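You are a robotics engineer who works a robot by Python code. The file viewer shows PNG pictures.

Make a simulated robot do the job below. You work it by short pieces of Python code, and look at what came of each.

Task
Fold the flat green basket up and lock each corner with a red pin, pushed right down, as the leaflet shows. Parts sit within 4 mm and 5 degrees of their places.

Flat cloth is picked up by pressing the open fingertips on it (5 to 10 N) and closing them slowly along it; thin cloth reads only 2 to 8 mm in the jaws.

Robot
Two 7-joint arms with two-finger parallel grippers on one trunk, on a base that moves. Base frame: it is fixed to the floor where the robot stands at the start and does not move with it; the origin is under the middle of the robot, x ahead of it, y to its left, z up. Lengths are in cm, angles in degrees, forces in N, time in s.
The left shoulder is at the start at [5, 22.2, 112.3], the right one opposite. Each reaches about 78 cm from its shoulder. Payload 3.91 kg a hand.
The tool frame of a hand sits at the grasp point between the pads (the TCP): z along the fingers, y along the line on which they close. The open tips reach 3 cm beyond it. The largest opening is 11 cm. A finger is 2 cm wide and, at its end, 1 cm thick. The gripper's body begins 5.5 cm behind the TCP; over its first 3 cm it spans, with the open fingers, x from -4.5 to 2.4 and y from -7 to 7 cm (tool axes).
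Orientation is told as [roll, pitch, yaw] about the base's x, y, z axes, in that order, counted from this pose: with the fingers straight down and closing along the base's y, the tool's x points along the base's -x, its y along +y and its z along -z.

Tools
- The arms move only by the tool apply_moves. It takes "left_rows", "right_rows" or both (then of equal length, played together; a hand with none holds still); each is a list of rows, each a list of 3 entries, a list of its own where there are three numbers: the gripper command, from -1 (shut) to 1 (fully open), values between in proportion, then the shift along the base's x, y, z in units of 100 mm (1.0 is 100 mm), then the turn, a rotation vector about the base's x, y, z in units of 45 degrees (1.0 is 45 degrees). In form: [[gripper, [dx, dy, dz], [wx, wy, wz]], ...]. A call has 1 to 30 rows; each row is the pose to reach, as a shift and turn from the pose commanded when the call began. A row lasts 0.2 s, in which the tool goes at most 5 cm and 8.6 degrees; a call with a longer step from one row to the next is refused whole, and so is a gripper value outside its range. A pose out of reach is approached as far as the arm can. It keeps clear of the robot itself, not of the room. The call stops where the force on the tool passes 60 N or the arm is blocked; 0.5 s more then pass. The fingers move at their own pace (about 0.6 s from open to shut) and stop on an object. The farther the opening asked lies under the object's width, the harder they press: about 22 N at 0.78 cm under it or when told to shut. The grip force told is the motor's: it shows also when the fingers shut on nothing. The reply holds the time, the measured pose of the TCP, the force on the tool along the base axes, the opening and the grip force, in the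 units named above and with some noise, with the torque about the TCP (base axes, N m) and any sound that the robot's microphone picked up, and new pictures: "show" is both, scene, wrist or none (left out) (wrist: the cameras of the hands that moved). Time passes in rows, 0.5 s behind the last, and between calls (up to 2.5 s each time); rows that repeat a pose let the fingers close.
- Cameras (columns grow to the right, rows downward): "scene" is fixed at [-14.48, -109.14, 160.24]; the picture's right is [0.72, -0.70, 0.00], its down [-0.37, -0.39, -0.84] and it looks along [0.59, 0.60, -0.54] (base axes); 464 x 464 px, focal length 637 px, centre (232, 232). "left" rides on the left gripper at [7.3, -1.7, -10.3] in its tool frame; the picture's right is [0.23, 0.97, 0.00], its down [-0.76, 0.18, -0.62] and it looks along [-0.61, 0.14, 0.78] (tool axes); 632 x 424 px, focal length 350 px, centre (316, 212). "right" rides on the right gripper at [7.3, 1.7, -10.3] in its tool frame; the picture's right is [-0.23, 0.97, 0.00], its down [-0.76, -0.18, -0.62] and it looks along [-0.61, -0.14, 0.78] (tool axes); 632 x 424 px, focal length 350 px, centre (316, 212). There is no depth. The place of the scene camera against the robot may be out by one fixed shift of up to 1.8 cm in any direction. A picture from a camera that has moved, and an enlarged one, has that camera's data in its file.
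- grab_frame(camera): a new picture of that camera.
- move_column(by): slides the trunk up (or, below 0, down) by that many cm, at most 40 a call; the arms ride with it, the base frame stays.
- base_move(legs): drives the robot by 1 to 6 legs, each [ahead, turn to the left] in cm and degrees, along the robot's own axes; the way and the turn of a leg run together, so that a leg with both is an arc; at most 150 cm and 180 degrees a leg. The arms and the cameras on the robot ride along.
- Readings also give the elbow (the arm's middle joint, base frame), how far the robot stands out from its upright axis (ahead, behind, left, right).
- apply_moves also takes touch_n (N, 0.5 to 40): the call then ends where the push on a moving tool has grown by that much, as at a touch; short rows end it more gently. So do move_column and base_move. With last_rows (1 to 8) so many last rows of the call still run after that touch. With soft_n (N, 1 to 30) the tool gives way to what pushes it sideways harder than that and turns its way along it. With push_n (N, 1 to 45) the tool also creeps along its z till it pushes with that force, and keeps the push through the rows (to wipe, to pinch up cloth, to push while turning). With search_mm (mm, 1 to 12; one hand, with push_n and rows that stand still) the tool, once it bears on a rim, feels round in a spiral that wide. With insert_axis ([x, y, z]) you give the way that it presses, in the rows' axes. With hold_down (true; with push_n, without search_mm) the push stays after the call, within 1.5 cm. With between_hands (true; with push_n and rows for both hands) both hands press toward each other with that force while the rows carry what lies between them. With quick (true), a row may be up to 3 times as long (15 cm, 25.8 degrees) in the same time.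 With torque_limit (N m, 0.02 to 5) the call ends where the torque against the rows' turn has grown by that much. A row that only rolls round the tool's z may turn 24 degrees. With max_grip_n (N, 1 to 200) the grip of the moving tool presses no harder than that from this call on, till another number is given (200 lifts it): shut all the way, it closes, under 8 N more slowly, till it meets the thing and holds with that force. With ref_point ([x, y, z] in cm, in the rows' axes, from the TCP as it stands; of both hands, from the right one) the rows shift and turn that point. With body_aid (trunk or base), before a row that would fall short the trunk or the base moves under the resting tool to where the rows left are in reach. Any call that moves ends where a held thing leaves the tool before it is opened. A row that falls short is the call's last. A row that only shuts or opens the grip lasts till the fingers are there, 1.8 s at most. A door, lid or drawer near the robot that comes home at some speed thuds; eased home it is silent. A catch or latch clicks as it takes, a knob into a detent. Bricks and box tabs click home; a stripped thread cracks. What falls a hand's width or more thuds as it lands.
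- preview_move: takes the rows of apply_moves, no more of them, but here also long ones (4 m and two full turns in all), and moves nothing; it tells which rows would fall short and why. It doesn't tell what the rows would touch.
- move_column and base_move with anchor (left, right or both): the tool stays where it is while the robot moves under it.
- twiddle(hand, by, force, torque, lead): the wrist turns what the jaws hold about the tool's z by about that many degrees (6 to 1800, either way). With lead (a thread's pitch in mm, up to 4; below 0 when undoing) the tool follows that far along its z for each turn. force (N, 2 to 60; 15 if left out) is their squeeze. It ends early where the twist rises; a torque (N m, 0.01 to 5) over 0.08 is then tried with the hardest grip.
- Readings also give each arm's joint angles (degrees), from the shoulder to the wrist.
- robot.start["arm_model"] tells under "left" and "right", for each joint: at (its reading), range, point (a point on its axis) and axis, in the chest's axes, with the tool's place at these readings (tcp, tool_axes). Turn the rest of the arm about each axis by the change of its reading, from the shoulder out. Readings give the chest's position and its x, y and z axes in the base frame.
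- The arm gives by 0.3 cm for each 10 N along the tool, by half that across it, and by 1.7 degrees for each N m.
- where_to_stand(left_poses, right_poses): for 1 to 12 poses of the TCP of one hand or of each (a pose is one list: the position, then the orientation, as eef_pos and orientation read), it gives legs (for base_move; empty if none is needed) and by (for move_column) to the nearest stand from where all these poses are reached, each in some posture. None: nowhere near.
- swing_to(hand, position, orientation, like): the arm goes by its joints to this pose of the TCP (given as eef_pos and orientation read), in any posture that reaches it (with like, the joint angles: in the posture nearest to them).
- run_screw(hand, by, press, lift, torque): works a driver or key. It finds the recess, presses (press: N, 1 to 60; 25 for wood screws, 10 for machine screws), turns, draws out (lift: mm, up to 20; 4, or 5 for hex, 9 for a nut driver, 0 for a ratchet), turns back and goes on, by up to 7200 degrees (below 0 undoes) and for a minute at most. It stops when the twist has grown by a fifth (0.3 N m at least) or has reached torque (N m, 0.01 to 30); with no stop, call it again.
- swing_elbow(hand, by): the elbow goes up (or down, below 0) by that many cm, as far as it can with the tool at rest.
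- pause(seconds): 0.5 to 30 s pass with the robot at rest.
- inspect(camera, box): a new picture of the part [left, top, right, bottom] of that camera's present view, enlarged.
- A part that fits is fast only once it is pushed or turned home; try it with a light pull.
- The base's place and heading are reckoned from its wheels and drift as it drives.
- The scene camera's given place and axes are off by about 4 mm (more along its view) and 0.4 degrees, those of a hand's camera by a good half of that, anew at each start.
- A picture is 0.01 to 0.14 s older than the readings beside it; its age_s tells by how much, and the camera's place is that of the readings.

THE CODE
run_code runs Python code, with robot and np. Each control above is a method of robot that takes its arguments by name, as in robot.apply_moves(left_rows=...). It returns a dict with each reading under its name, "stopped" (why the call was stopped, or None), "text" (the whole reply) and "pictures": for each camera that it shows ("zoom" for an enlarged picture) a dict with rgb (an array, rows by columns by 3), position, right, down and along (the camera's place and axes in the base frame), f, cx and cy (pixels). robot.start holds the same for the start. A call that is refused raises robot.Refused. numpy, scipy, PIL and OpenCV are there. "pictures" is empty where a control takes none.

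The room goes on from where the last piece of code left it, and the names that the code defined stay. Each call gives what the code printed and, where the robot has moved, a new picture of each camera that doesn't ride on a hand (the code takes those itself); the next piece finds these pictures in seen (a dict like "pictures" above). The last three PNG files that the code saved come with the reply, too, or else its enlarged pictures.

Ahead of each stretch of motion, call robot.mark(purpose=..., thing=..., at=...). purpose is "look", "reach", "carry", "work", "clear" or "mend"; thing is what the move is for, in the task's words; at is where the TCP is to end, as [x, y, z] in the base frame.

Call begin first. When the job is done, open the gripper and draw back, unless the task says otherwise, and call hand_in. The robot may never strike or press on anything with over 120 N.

Request:
begin()

```text
The code runs in /workdir/runs/start0.
time_s: 0.0
left_eef_pos: [39.96, -6.51, 106.62]
left_orientation: [0.0, 0.1, 0.0]
left_ft_force: [-0.1, -0.2, 1.0]
left_moment: [0.01, -0.01, 0.0]
left_opening: 11.0
left_grasp_force: 0.0
left_joint angles: [102.0, 1.3, -78.8, 81.1, 100.4, -102.9, 82.2]
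left_elbow: [34.07, 20.97, 119.13]
right_eef_pos: [22.1, -33.86, 108.07]
right_orientation: [0.0, 0.0, 0.0]
right_ft_force: [-1.0, -0.4, 0.0]
right_moment: [-0.01, -0.01, 0.02]
right_opening: 11.0
right_grasp_force: 0.0
right_joint angles: [39.4, 121.1, -13.5, 136.6, 127.6, -91.6, 32.6]
right_elbow: [-3.23, -48.12, 125.0]
trunk travel left (down, up): [-36.5, 11.8]
robot x, y, heading: [0.02, 0.18, -0.1]
stands out: [44.3, 29.3, 29.3, 55.4]
chest position: [0.07, -0.08, 112.23]
chest axes: [[1.0, 0.0, 0.0], [0.0, 1.0, 0.0], [0.0, 0.0, 1.0]]
at 0 s; pictures: scene
```

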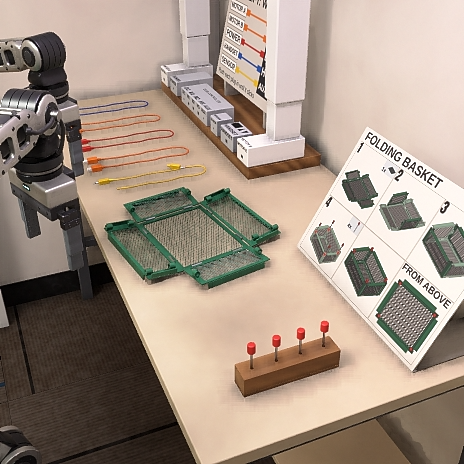

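```python
from PIL import Image
import os
def save(p,name,scale=1):
    im=Image.fromarray(np.asarray(p['rgb']).astype('uint8'))
    if scale!=1: im=im.resize((int(im.width*scale),int(im.height*scale)),Image.LANCZOS)
    im.save(name); return im
print(robot.start.keys())
print(robot.start['arm_model'])
r=robot.inspect(camera='scene',box=[295,120,464,290]); save(r['pictures']['zoom'],'a.png',2); print(r['pictures']['zoom']['rgb'].shape)
r=robot.inspect(camera='scene',box=[295,205,464,374]); save(r['pictures']['zoom'],'b.png',2)
r=robot.inspect(camera='scene',box=[100,150,285,335]); save(r['pictures']['zoom'],'c.png',2)
print({k:v for k,v in r['pictures']['zoom'].items() if k!='rgb'})
```

```text
dict_keys(['stopped', 'text', 'time_s', 'left_eef_pos', 'left_orientation', 'left_ft_force', 'left_moment', 'left_opening', 'left_grasp_force', 'left_joint angles', 'left_elbow', 'right_eef_pos', 'right_orientation', 'right_ft_force', 'right_moment', 'right_opening', 'right_grasp_force', 'right_joint angles', 'right_elbow', 'trunk travel left (down, up)', 'robot x, y, heading', 'stands out', 'chest position', 'chest axes', 'pictures', 'arm_model'])
{'left': {'at': [102.05, 1.34, -78.84, 81.13, 100.43, -102.95, 82.16], 'range': [[-66.0, 170.0], [-23.0, 147.0], [-147.0, 147.0], [2.0, 144.0], [-164.0, 164.0], [-115.0, 115.0], [-172.0, 172.0]], 'point': [[5.0, 15.78, 0.0], [5.0, 22.22, 0.0], [13.73, 22.43, 1.86], [34.06, 20.96, 6.6], [37.22, 12.41, 9.01], [39.83, -6.5, 13.4], [39.83, -6.5, 7.9]], 'axis': [[0.0, -1.0, 0.0], [-0.2087, 0.0, 0.978], [-0.9777, -0.0235, -0.2087], [0.2092, -0.1936, -0.9585], [-0.133, 0.9655, -0.224], [-0.9906, -0.1364, 0.0002], [0.0002, 0.0, 1.0]], 'slides': [False, False, False, False, False, False, False], 'tcp': [39.83, -6.5, -5.6], 'tool_axes': [[-1.0,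 -0.0001, 0.0002], [-0.0001, 1.0, 0.0], [-0.0002, 0.0, -1.0]]}, 'right': {'at': [39.39, 121.09, -13.54, 136.6, 127.59, -91.58, 32.64], 'range': [[-66.0, 170.0], [-23.0, 147.0], [-147.0, 147.0], [2.0, 144.0], [-164.0, 164.0], [-115.0, 115.0], [-172.0, 172.0]], 'point': [[5.0, -15.78, 0.0], [5.0, -22.22, 0.0], [2.07, -29.87, 3.56], [-3.0, -47.95, 12.8], [5.59, -44.34, 14.27], [22.07, -33.78, 14.81], [22.07, -33.78, 9.31]], 'axis': [[0.0, -1.0, 0.0], [-0.7728, 0.0, -0.6347], [-0.3277, -0.8564, 0.3991], [-0.3474, 0.502, 0.792], [0.8418, 0.5391, 0.0275], [0.5393, -0.8421, 0.0], [0.0, 0.0, -1.0]], 'slides': [False, False, False, False, False, False, False], 'tcp': [22.07, -33.78, -4.19], 'tool_axes': [[-1.0, 0.0, 0.0], [0.0, 1.0, 0.0], [0.0, 0.0, -1.0]]}}
(464, 464, 3)
{'position': array([ -14.48, -109.14,  160.24]), 'right': array([ 0.7166, -0.6975,  0.    ]), 'down': array([-0.3748, -0.385 , -0.8434]), 'along': array([ 0.5883,  0.6043, -0.5373]), 'f': 1598.7, 'cx': 331.1, 'cy': 205.7, 'age_s': 0.1}
at 0 s; pictures: a.png, b.png, c.png
```

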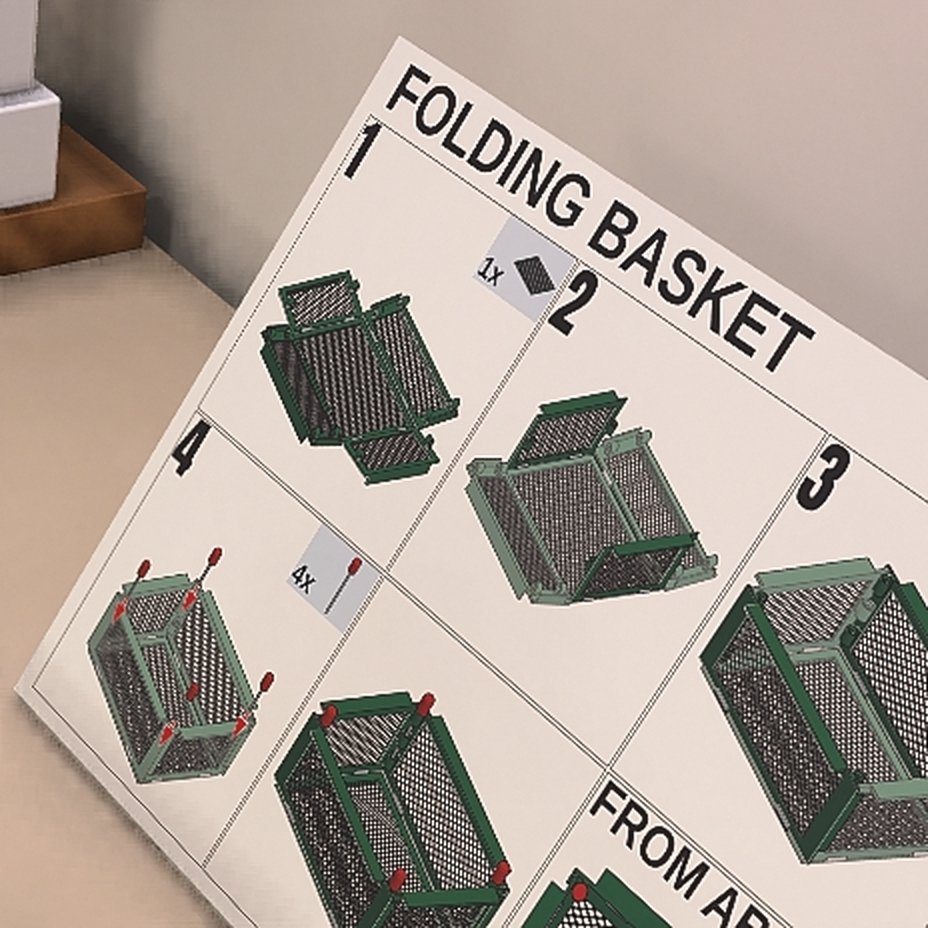

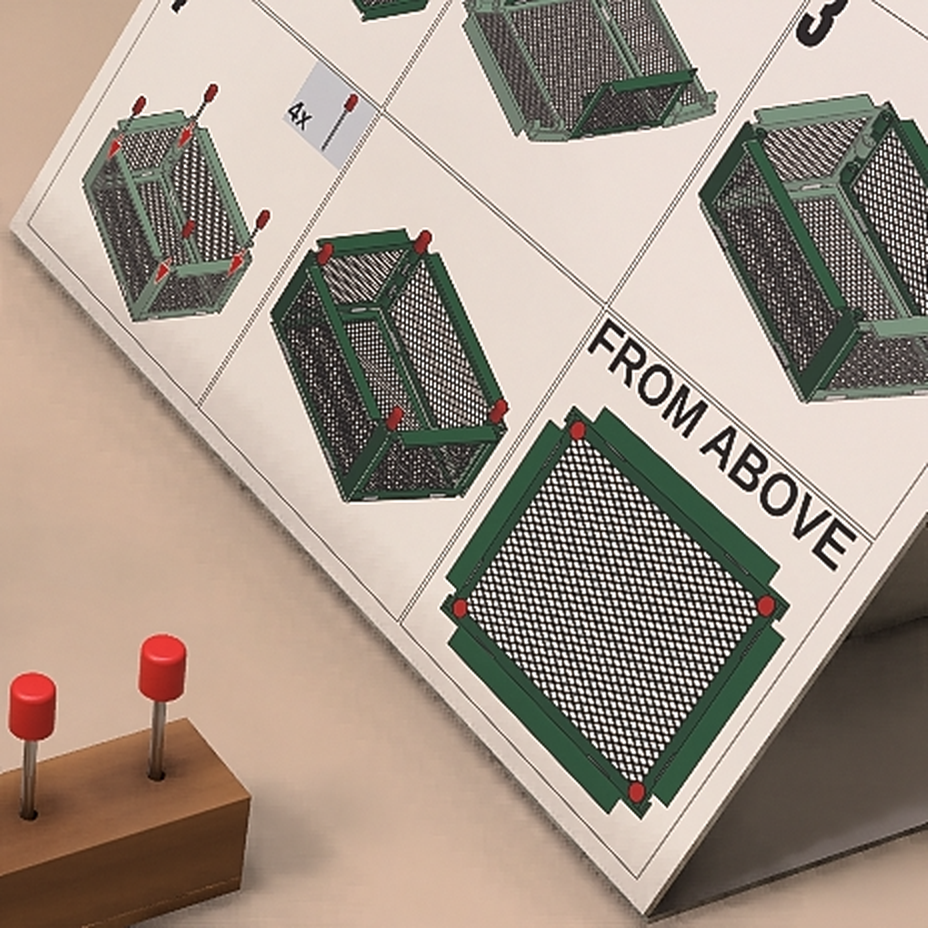

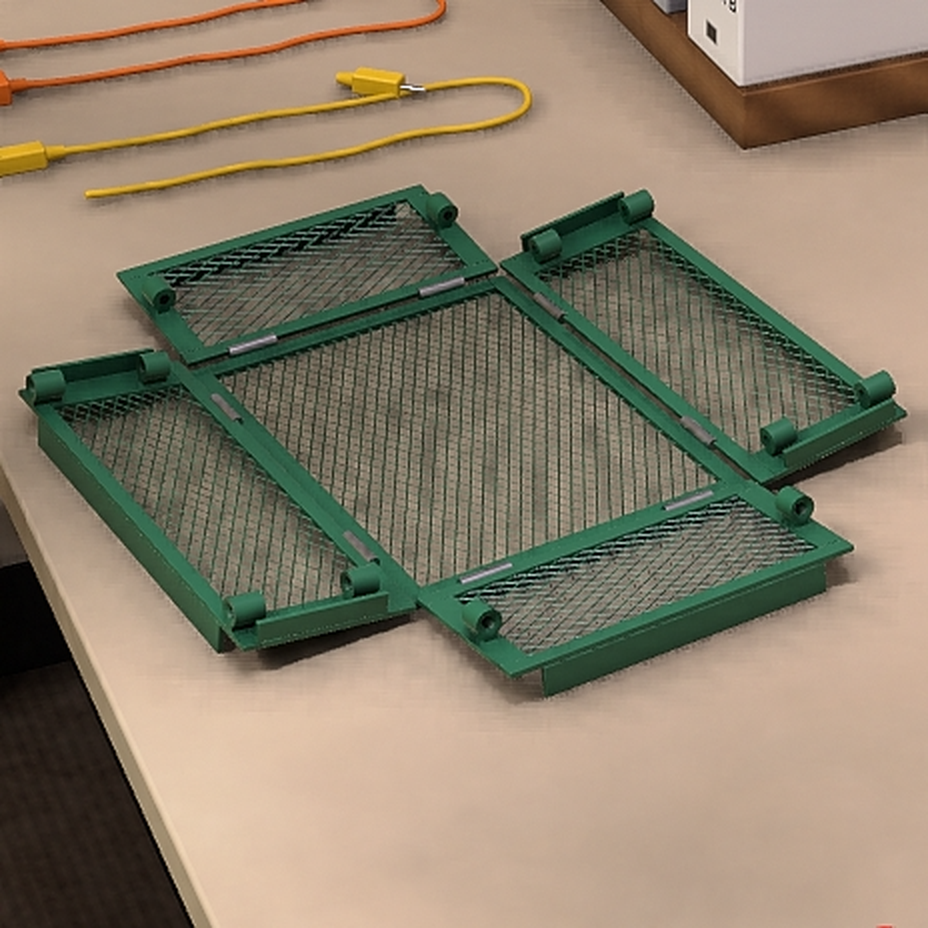

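```python
L0=robot.grab_frame(camera='left')['pictures']['left']; save(L0,'a.png',2)
R0=robot.grab_frame(camera='right')['pictures']['right']; save(R0,'b.png',2)
for p in (L0,R0): print({k:v for k,v in p.items() if k!='rgb'})
r=robot.inspect(camera='scene',box=[375,185,464,285]); save(r['pictures']['zoom'],'c.png',2)
```

```text
{'position': array([ 32.61,  -8.23, 116.91]), 'right': array([-2.270e-01,  9.739e-01,  1.000e-04]), 'down': array([0.7624, 0.1777, 0.6222]), 'along': array([ 0.606 ,  0.1413, -0.7829]), 'f': 349.7, 'cx': 316.0, 'cy': 212.0, 'age_s': 0.023}
{'position': array([ 15.01, -32.1 , 118.33]), 'right': array([2.275e-01, 9.737e-01, 5.000e-04]), 'down': array([ 0.7606, -0.178 ,  0.6243]), 'along': array([ 0.608 , -0.1417, -0.7811]), 'f': 349.7, 'cx': 316.0, 'cy': 212.0, 'age_s': 0.041}
at 0 s; pictures: a.png, b.png, c.png
```

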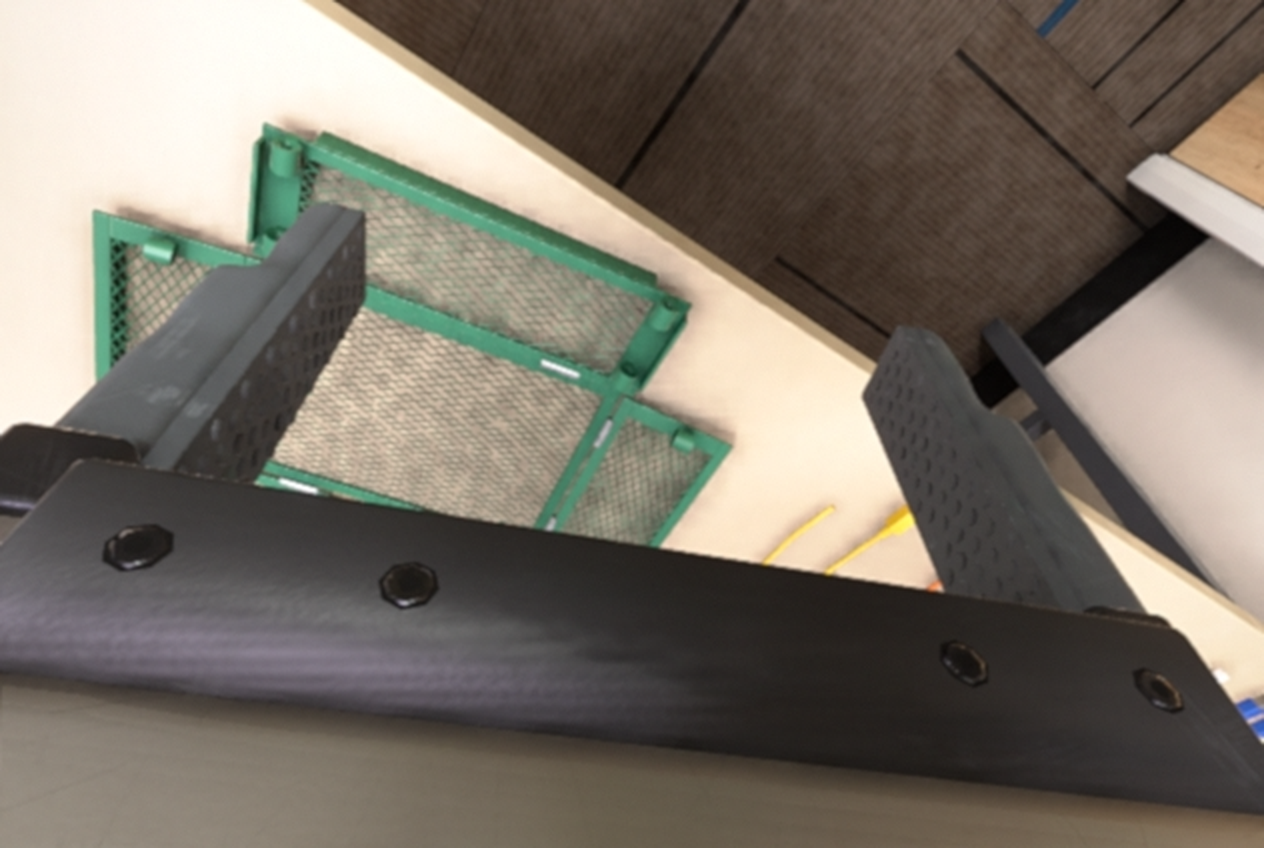

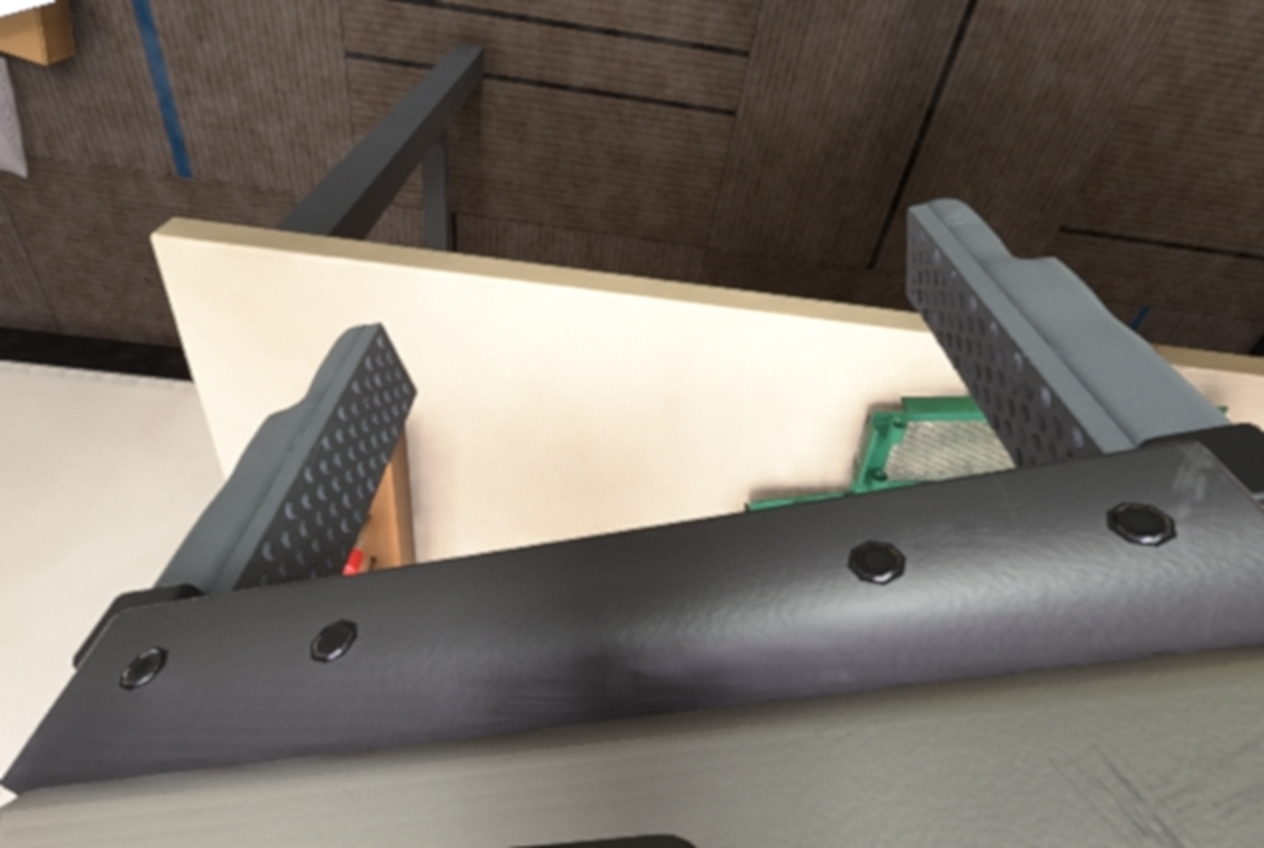

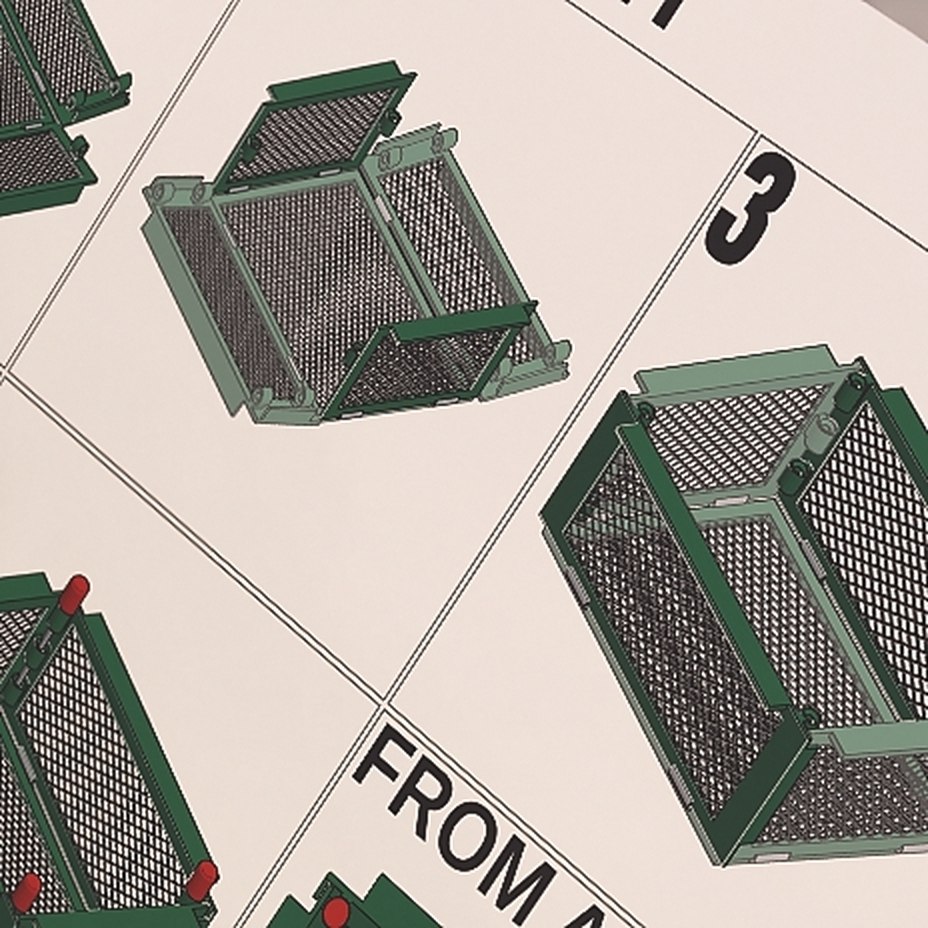

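```python
Z={}
def zoom(cam,box,key,fn=None,scale=2):
    r=robot.inspect(camera=cam,box=box); p=r['pictures']['zoom']; Z[key]=p
    if fn: save(p,fn,scale)
    return p
zoom('scene',[130,230,210,310],'s1','a.png')
zoom('scene',[205,205,285,285],'s2','b.png')
zoom('scene',[98,180,178,260],'s3','c.png')
```

```text
at 0 s; pictures: a.png, b.png, c.png
```

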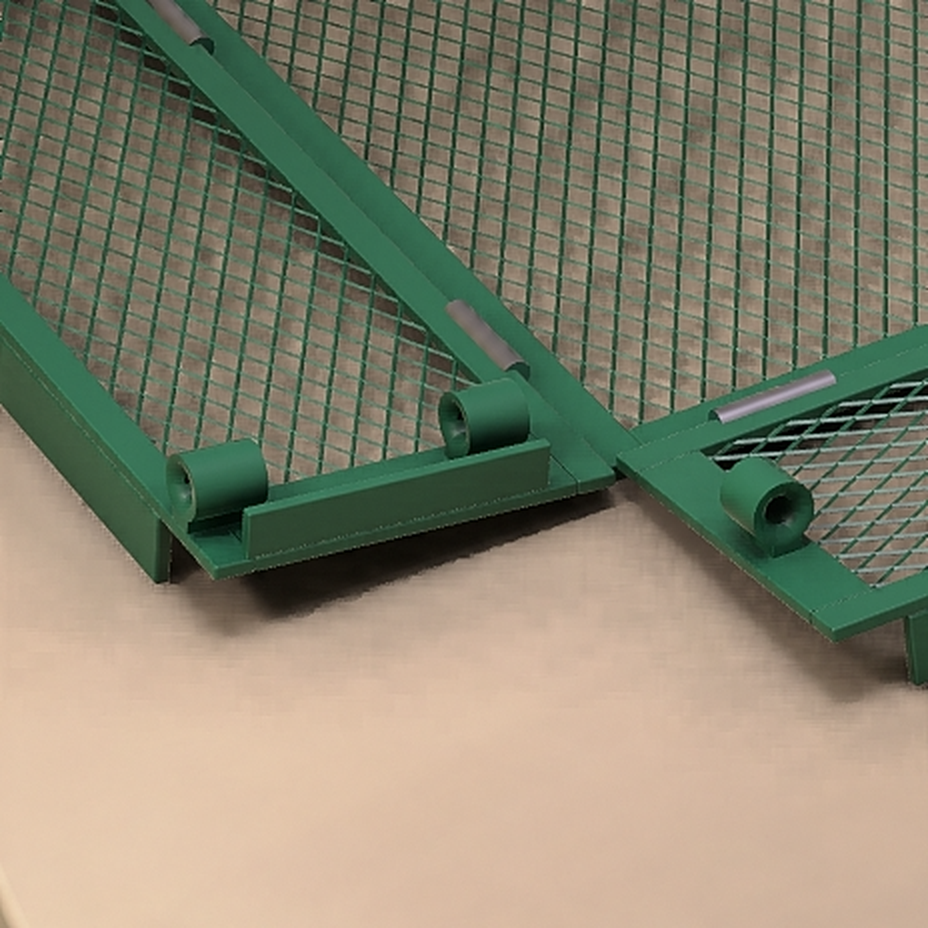

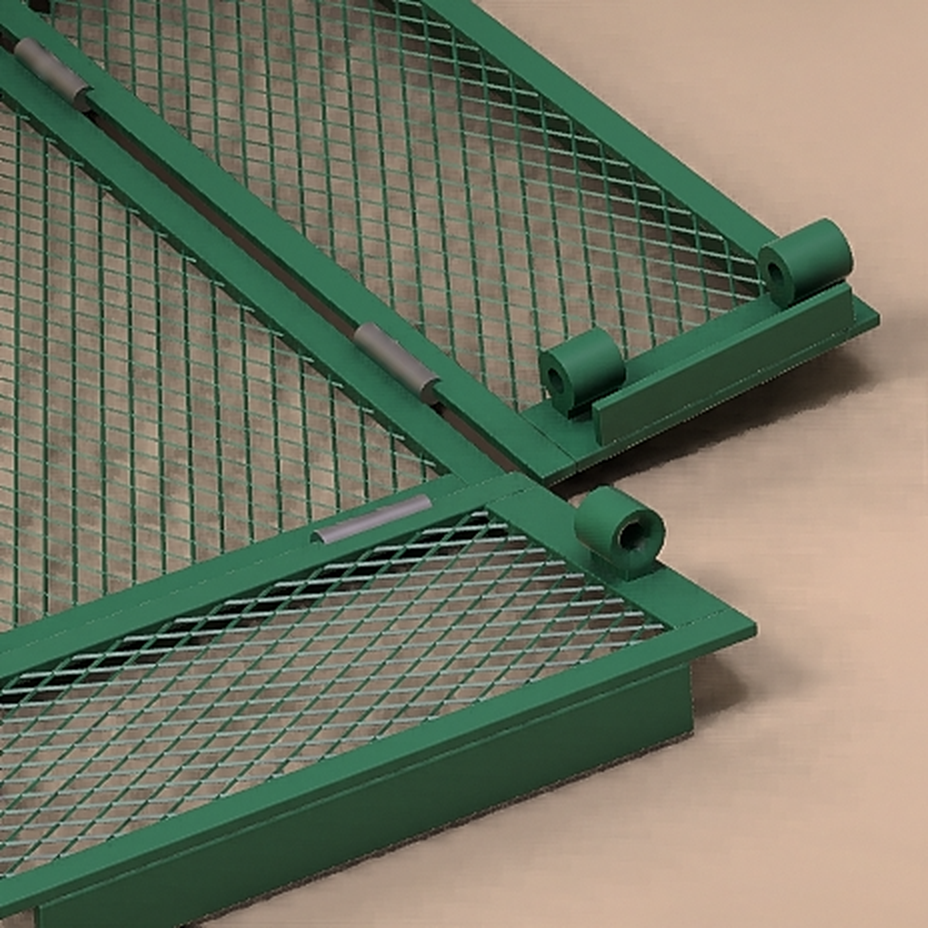

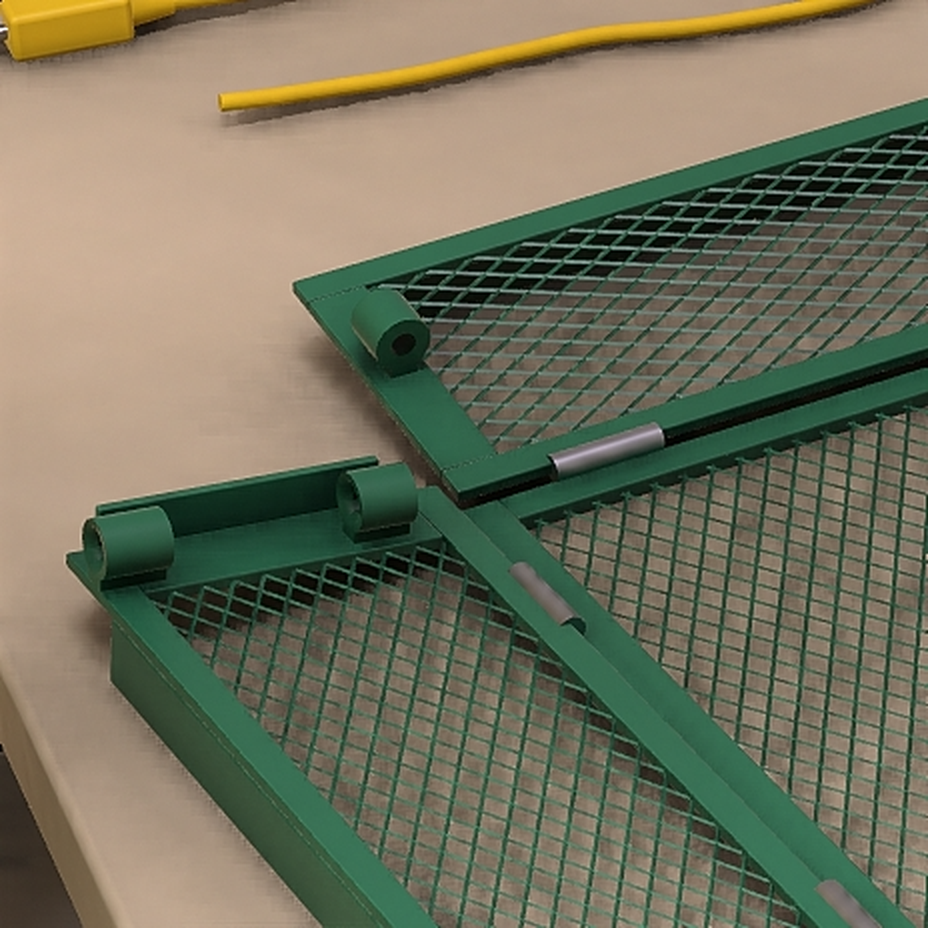

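```python
zoom('scene',[165,165,245,245],'s4','a.png')
p=zoom('left',[30,40,210,160],'l1','b.png'); print(p['rgb'].shape)
p=zoom('left',[220,120,400,280],'l2','c.png'); print(p['rgb'].shape)
```

```text
(424, 632, 3)
(424, 632, 3)
at 0 s; pictures: a.png, b.png, c.png
```

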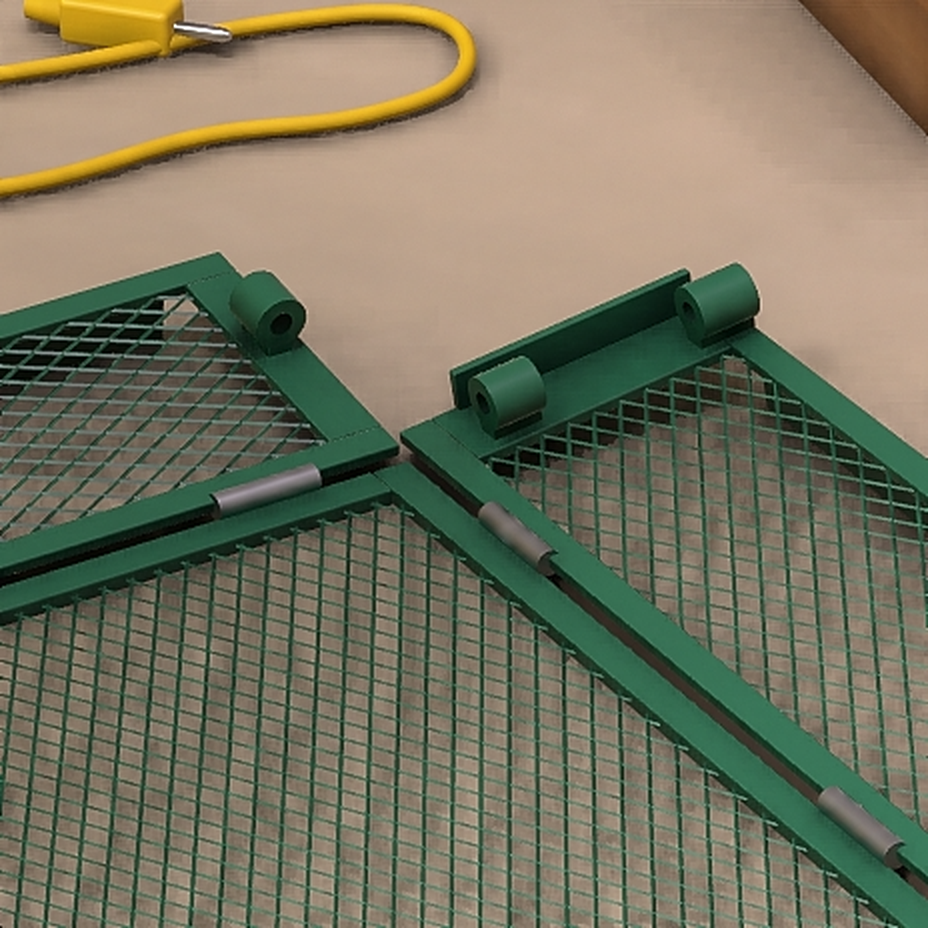

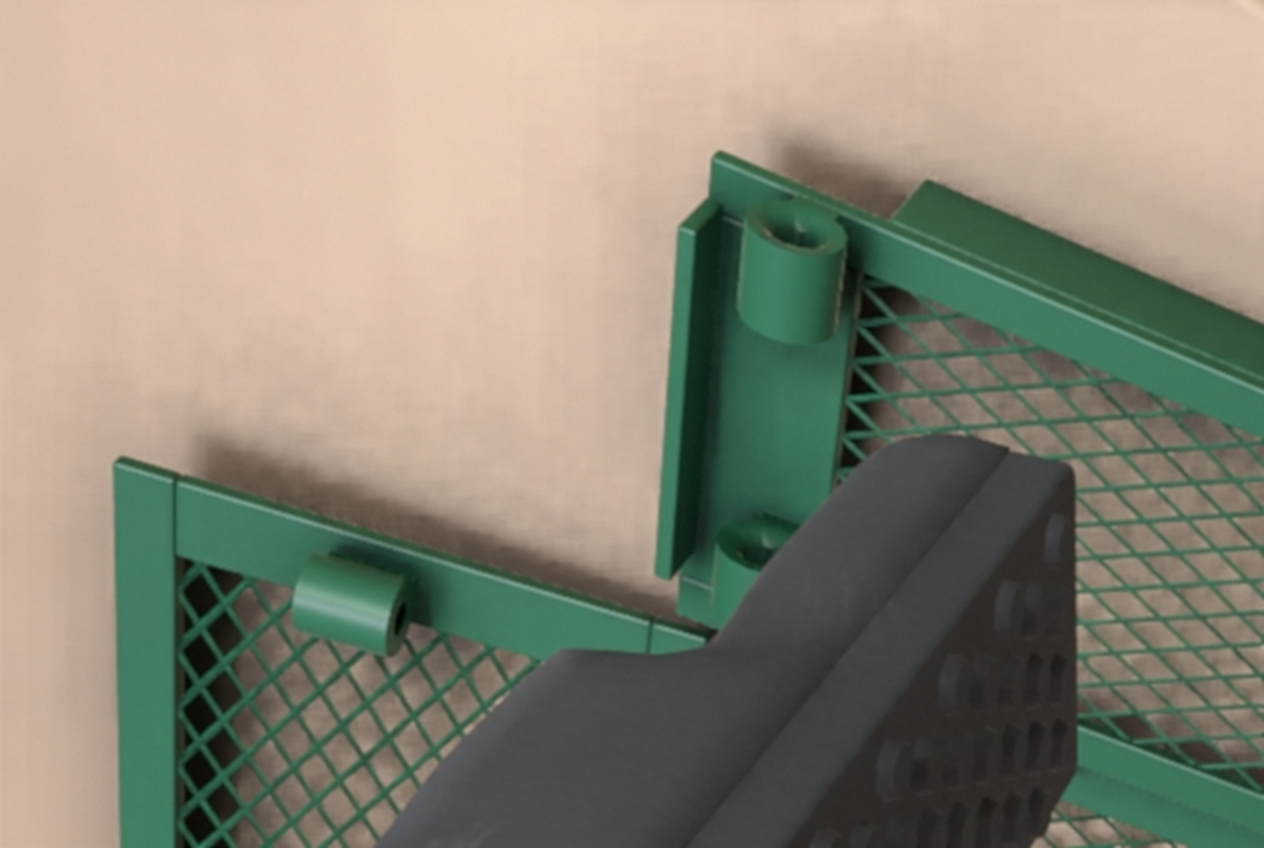

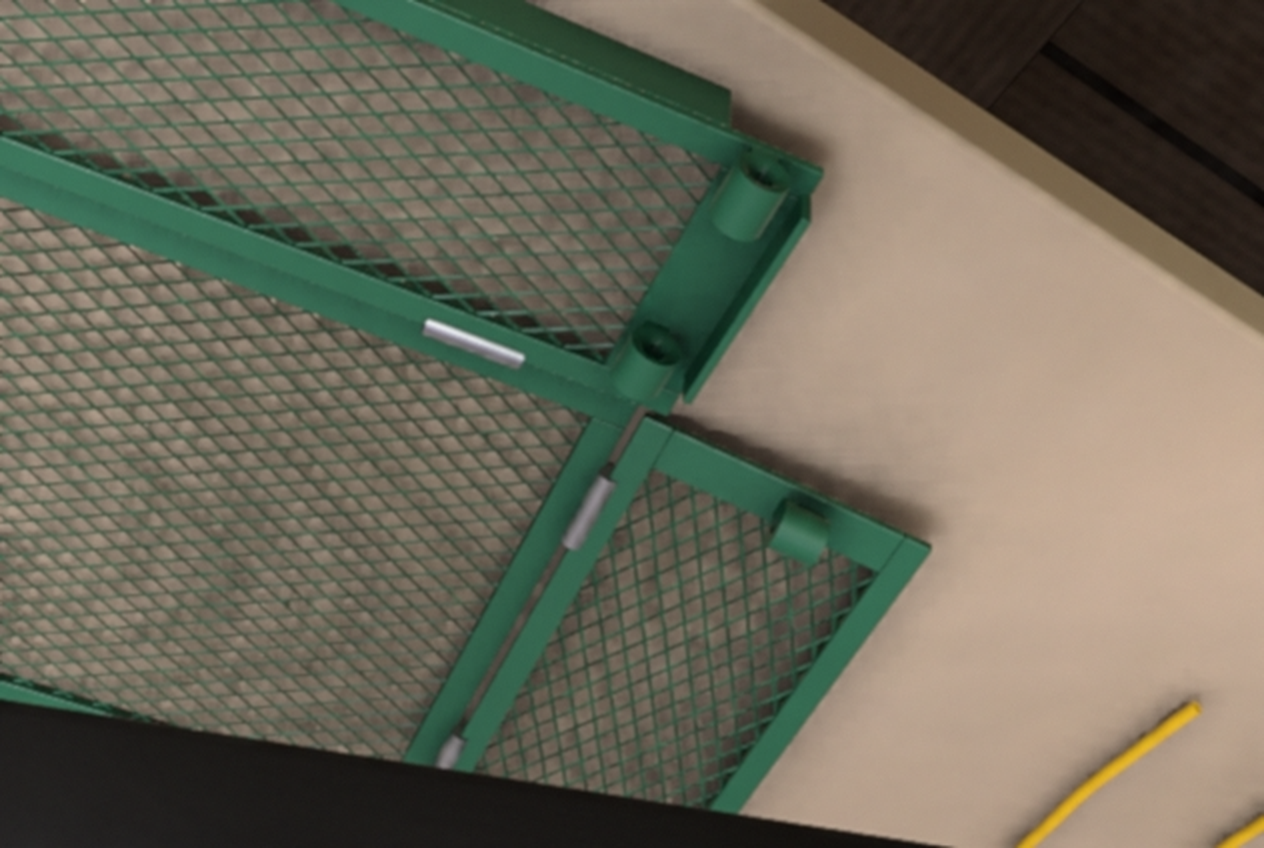

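```python
def ray(p,u,v,s=2):
    u=(u+0.0)/s; v=(v+0.0)/s
    d=np.array(p['along'])+np.array(p['right'])*(u-p['cx'])/p['f']+np.array(p['down'])*(v-p['cy'])/p['f']
    return np.array(p['position'],float),d/np.linalg.norm(d)
def tri(*rays):
    A=np.zeros((3,3));b=np.zeros(3)
    for o,d in rays:
        M=np.eye(3)-np.outer(d,d);A+=M;b+=M@o
    x=np.linalg.solve(A,b)
    return x,[round(float(np.linalg.norm(np.cross(x-o,d))),2) for o,d in rays]
def onz(r,z):
    o,d=r; return o+d*(z-o[2])/d[2]
def proj(p,X,s=2):
    d=np.array(X,float)-p['position']; z=d@p['along']
    return np.array([(p['cx']+p['f']*(d@p['right'])/z)*s,(p['cy']+p['f']*(d@p['down'])/z)*s]).T
np.set_printoptions(precision=2,suppress=True)
M={'A':(('s1',215,569),('l1',719,153)),'B':(('s1',835,630),('l1',117,460)),'C':(('s3',68,555),('l2',822,172)),'D':(('s3',294,283),('l2',930,547)),'E':(('s1',158,583),('l1',928,181)),'Y':(('s3',221,102),('l2',1198,707)),'E2':(('s3',111,680),('l2',730,92))}
for k,v in M.items():
    print(k,*tri(*[ray(Z[a],u,w) for a,u,w in v]))
zoom('right',[360,170,510,270],'r1','a.png')
zoom('scene',[228,295,348,415],'s5','b.png')
zoom('right',[140,200,260,300],'r2','c.png')
```

```text
A [ 45.72 -22.85  82.66] [0.17, 0.17]
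B [ 52.22 -31.74  82.61] [0.26, 0.26]
C [50.12 -0.87 83.13] [0.14, 0.14]
D [59.35  4.46 83.22] [0.27, 0.27]
E [ 46.01 -20.7   81.08] [0.13, 0.13]
Y [63.89 13.55 82.18] [0.29, 0.29]
E2 [49.56 -2.9  81.45] [0.09, 0.09]
at 0 s; pictures: a.png, b.png, c.png
```

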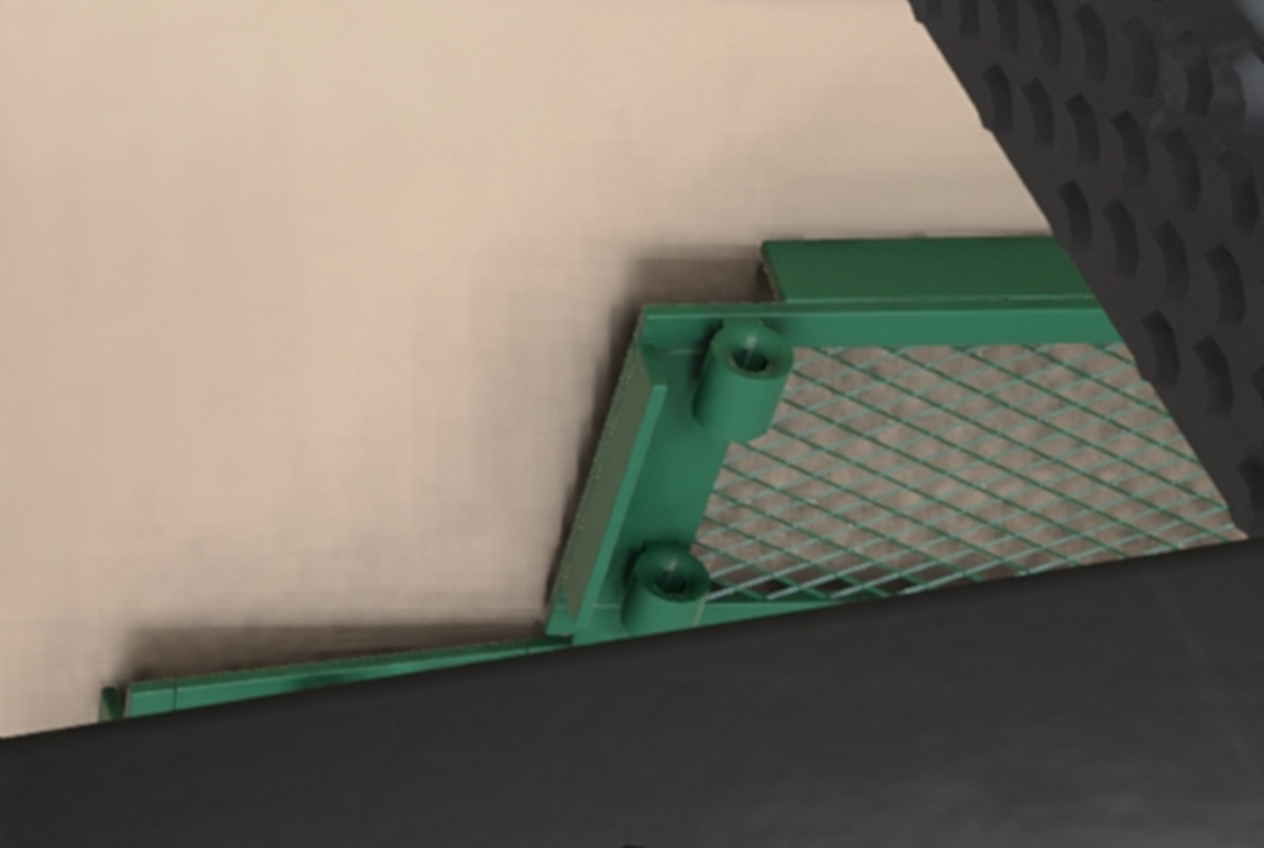

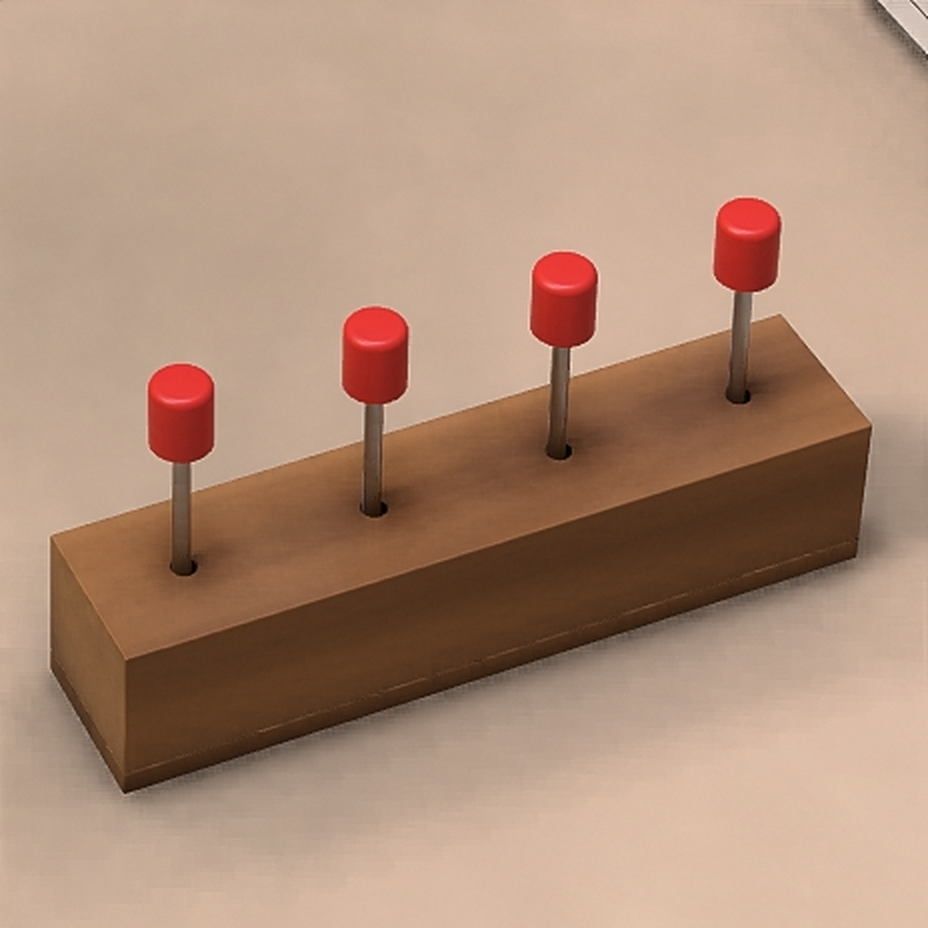

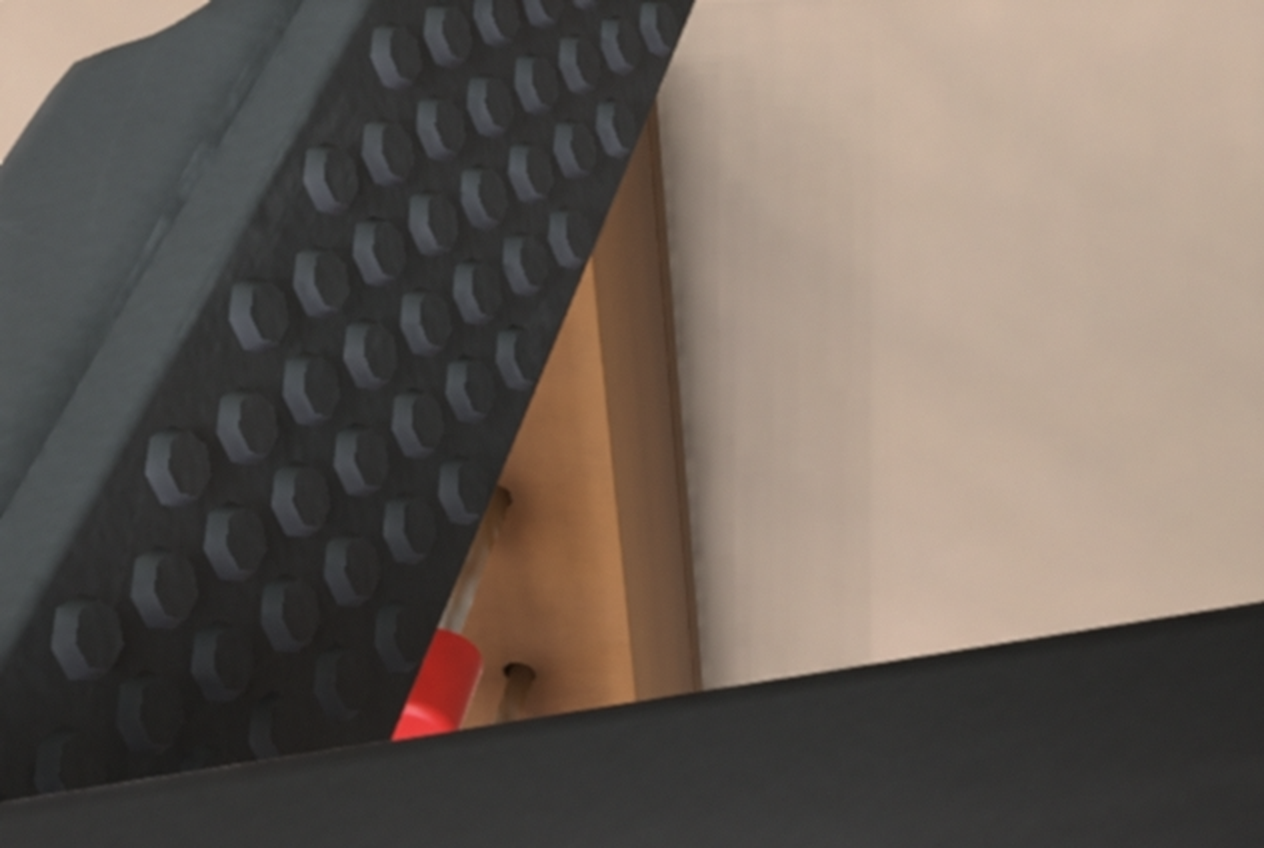

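```python
from scipy.optimize import least_squares
from scipy.spatial.transform import Rotation as Rot
# feature: name -> (|u|,|v|,z) unknown; obs: (name, su, sv, pic, px, py)
obs=[('Lo',-1,-1,'s1',215,569),('Lo',-1,1,'s3',68,555),('Lo',1,-1,'s2',879,316),('Lo',-1,-1,'l1',719,153),('Lo',-1,1,'l2',822,172),('Lo',-1,-1,'r1',645,314),
('Li',-1,-1,'s1',614,477),('Li',1,1,'s4',401,434),('Li',1,-1,'s2',543,478),('Li',-1,1,'s3',437,488),
('So',-1,-1,'s1',835,630),('So',1,-1,'s2',757,625),('So',-1,1,'s3',294,283),('So',1,1,'s4',217,252),('So',-1,-1,'l1',116,462),('So',-1,1,'l2',930,547),('So',-1,-1,'r1',131,690),
('Si',-1,-1,'s1',617,456),('Si',1,-1,'s2',513,472),('Si',-1,1,'s3',461,495),('Si',1,1,'s4',399,446),('Si',-1,1,'l2',647,418),
('Ll',-1,-1,'s1',158,583),('Ll',-1,1,'s3',111,680),('Ll',-1,-1,'l1',928,181),('Ll',-1,1,'l2',730,92),('Ll',-1,-1,'r1',764,242),
('Sl',1,-1,'s2',693,733),('Sl',-1,-1,'s1',917,685),
('Lh',-1,-1,'s1',487,338),('Lh',-1,1,'s3',548,599),('Lh',1,-1,'s2',397,363),('Lh',1,1,'s4',516,538),('Lh',-1,1,'l2',474,342),
('Sh',-1,-1,'s1',773,401),('Sh',1,-1,'s2',371,523),('Sh',-1,1,'s3',607,452),('Sh',1,1,'s4',267,491),('Sh',-1,1,'l2',589,513),
('K1o',-1,-1,'s1',183,487),('K1o',-1,-1,'l1',797,227),('K1o',-1,-1,'r1',752,352),('K1o',-1,1,'s3',94,550),('K1o',-1,1,'l2',766,175),
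('K3o',-1,-1,'s1',453,423),('K3o',-1,-1,'r1',672,572),('K3o',-1,1,'s3',348,500),('K3o',-1,1,'l2',657,346),
('K2o',-1,-1,'s1',783,510),('K2o',1,-1,'s2',640,535),('K2i',-1,1,'s3',403,344),('K2i',1,1,'s4',282,324),('K2i',-1,-1,'l1',400,615),
('K1i',1,-1,'s2',775,276),('K1i',1,1,'s4',689,313),('K3i',1,-1,'s2',556,380),('K3i',1,1,'s4',483,404)]
names=sorted(set(o[0] for o in obs))
def corr(p,c):
    R=Rot.from_rotvec(np.radians(c[3:6])).as_matrix()
    q=dict(p); q['position']=p['position']+c[:3]
    for k in('right','down','along'): q[k]=R@p[k]
    return q
def unpack(x):
    return x[:3],{'s':x[3:9],'l':x[9:15],'r':x[15:21]},{n:x[21+3*i:24+3*i] for i,n in enumerate(names)}
def res(x):
    b,c,F=unpack(x); R=Rot.from_euler('z',b[2],degrees=True).as_matrix(); out=[]
    for n,su,sv,k,u,v in obs:
        X=R@(F[n]*[su,sv,1])+[b[0],b[1],0]
        out+=list((proj(corr(Z[k],c[k[0]]),X)-[u,v])/2.0)
    out+=list(c['s'][:3]/1.0)+list(c['s'][3:]/0.3)
    for k in 'lr': out+=list(c[k][:3]/0.2)+list(c[k][3:]/0.2)
    out+=[(F['Ll'][2]-F['Sl'][2])/0.02]
    return np.array(out)
x0=np.r_[63,-15,-11,np.zeros(18),np.tile([8,10,82],len(names))]
S=least_squares(res,x0); b,CC,F=unpack(S.x)
print(b,CC); 
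for n in names: print(n,F[n])
print(np.sqrt(np.mean(S.fun**2)), np.round(S.fun[:2*len(obs)].reshape(-1,2),1).tolist())
cov=np.linalg.inv(S.jac.T@S.jac); print(np.sqrt(np.diag(cov)))
```

```text
[ 64.57 -15.14 -11.95] {'s': array([ 0.31,  0.08, -1.45,  0.14, -0.04, -0.06]), 'l': array([ 0.15,  0.01,  0.  ,  0.13, -0.07,  0.02]), 'r': array([-0.16, -0.02,  0.06, -0.11, -0.02,  0.05])}
K1i [14.97 10.16 82.54]
K1o [16.36 10.18 82.74]
K2i [ 7.68 14.94 82.23]
K2o [ 7.69 16.12 82.51]
K3i [ 9.86 10.15 81.89]
K3o [11.09 10.16 82.08]
Lh [ 8.55  6.56 80.82]
Li [ 8.64 11.56 80.84]
Ll [16.64  9.32 80.26]
Lo [16.47 11.56 81.85]
Sh [ 5.07 11.05 80.82]
Si [ 8.31 11.09 80.85]
Sl [ 6.82 19.17 80.26]
So [ 8.32 18.95 81.93]
0.5313316744541301 [[0.4, 0.4], [-0.3, 0.5], [0.0, -0.1], [-0.6, 0.8], [0.8, 0.5], [1.1, -0.7], [0.0, -0.8], [-0.0, 0.2], [0.0, 0.6], [-0.6, 0.1], [-0.5, 0.6], [-0.6, -0.2], [-0.0, 0.1], [0.7, 0.7], [0.3, -0.3], [0.8, 1.7], [-0.2, 0.6], [0.3, 0.0], [1.0, 0.1], [-0.3, -0.9], [-0.3, 0.5], [-1.5, -0.4], [-0.2, -0.6], [0.9, -0.4], [0.4, -0.2], [0.4, -0.3], [-0.6, -0.5], [-0.3, -0.9], [0.3, 0.8], [0.6, 1.3], [0.0, 0.2], [-0.2, -0.7], [0.6, -0.5], [-0.6, 0.6], [-0.1, -0.3], [-0.2, 0.3], [-0.2, -0.6], [-0.7, -0.2], [-0.3, -1.5], [-0.1, 0.1], [0.2, -0.1], [-0.4, -0.1], [0.7, -1.2], [-0.3, -1.0], [-0.2, 0.2], [0.0, 0.7], [-0.1, 0.4], [0.2, -0.1], [0.0, 0.0], [-0.0, -0.0], [-0.3, 0.3], [-0.2, -0.1], [-0.0, 0.2], [0.2, -0.3], [-0.2, 0.3], [-0.1, 0.1], [0.1, -0.1]]
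[0.34 0.18 0.15 0.44 0.7  0.44 0.11 0.06 0.16 0.17 0.18 0.16 0.12 0.17
 0.15 0.17 0.17 0.16 0.17 0.17 0.16 0.12 0.09 0.31 0.13 0.08 0.31 0.06
 0.11 0.31 0.07 0.13 0.31 0.08 0.09 0.32 0.09 0.08 0.31 0.07 0.06 0.32
 0.07 0.09 0.32 0.13 0.07 0.32 0.13 0.09 0.31 0.04 0.09 0.32 0.07 0.09
 0.32 0.06 0.15 0.32 0.07 0.14 0.31]
at 0 s; pictures: none, as the robot has not moved
```

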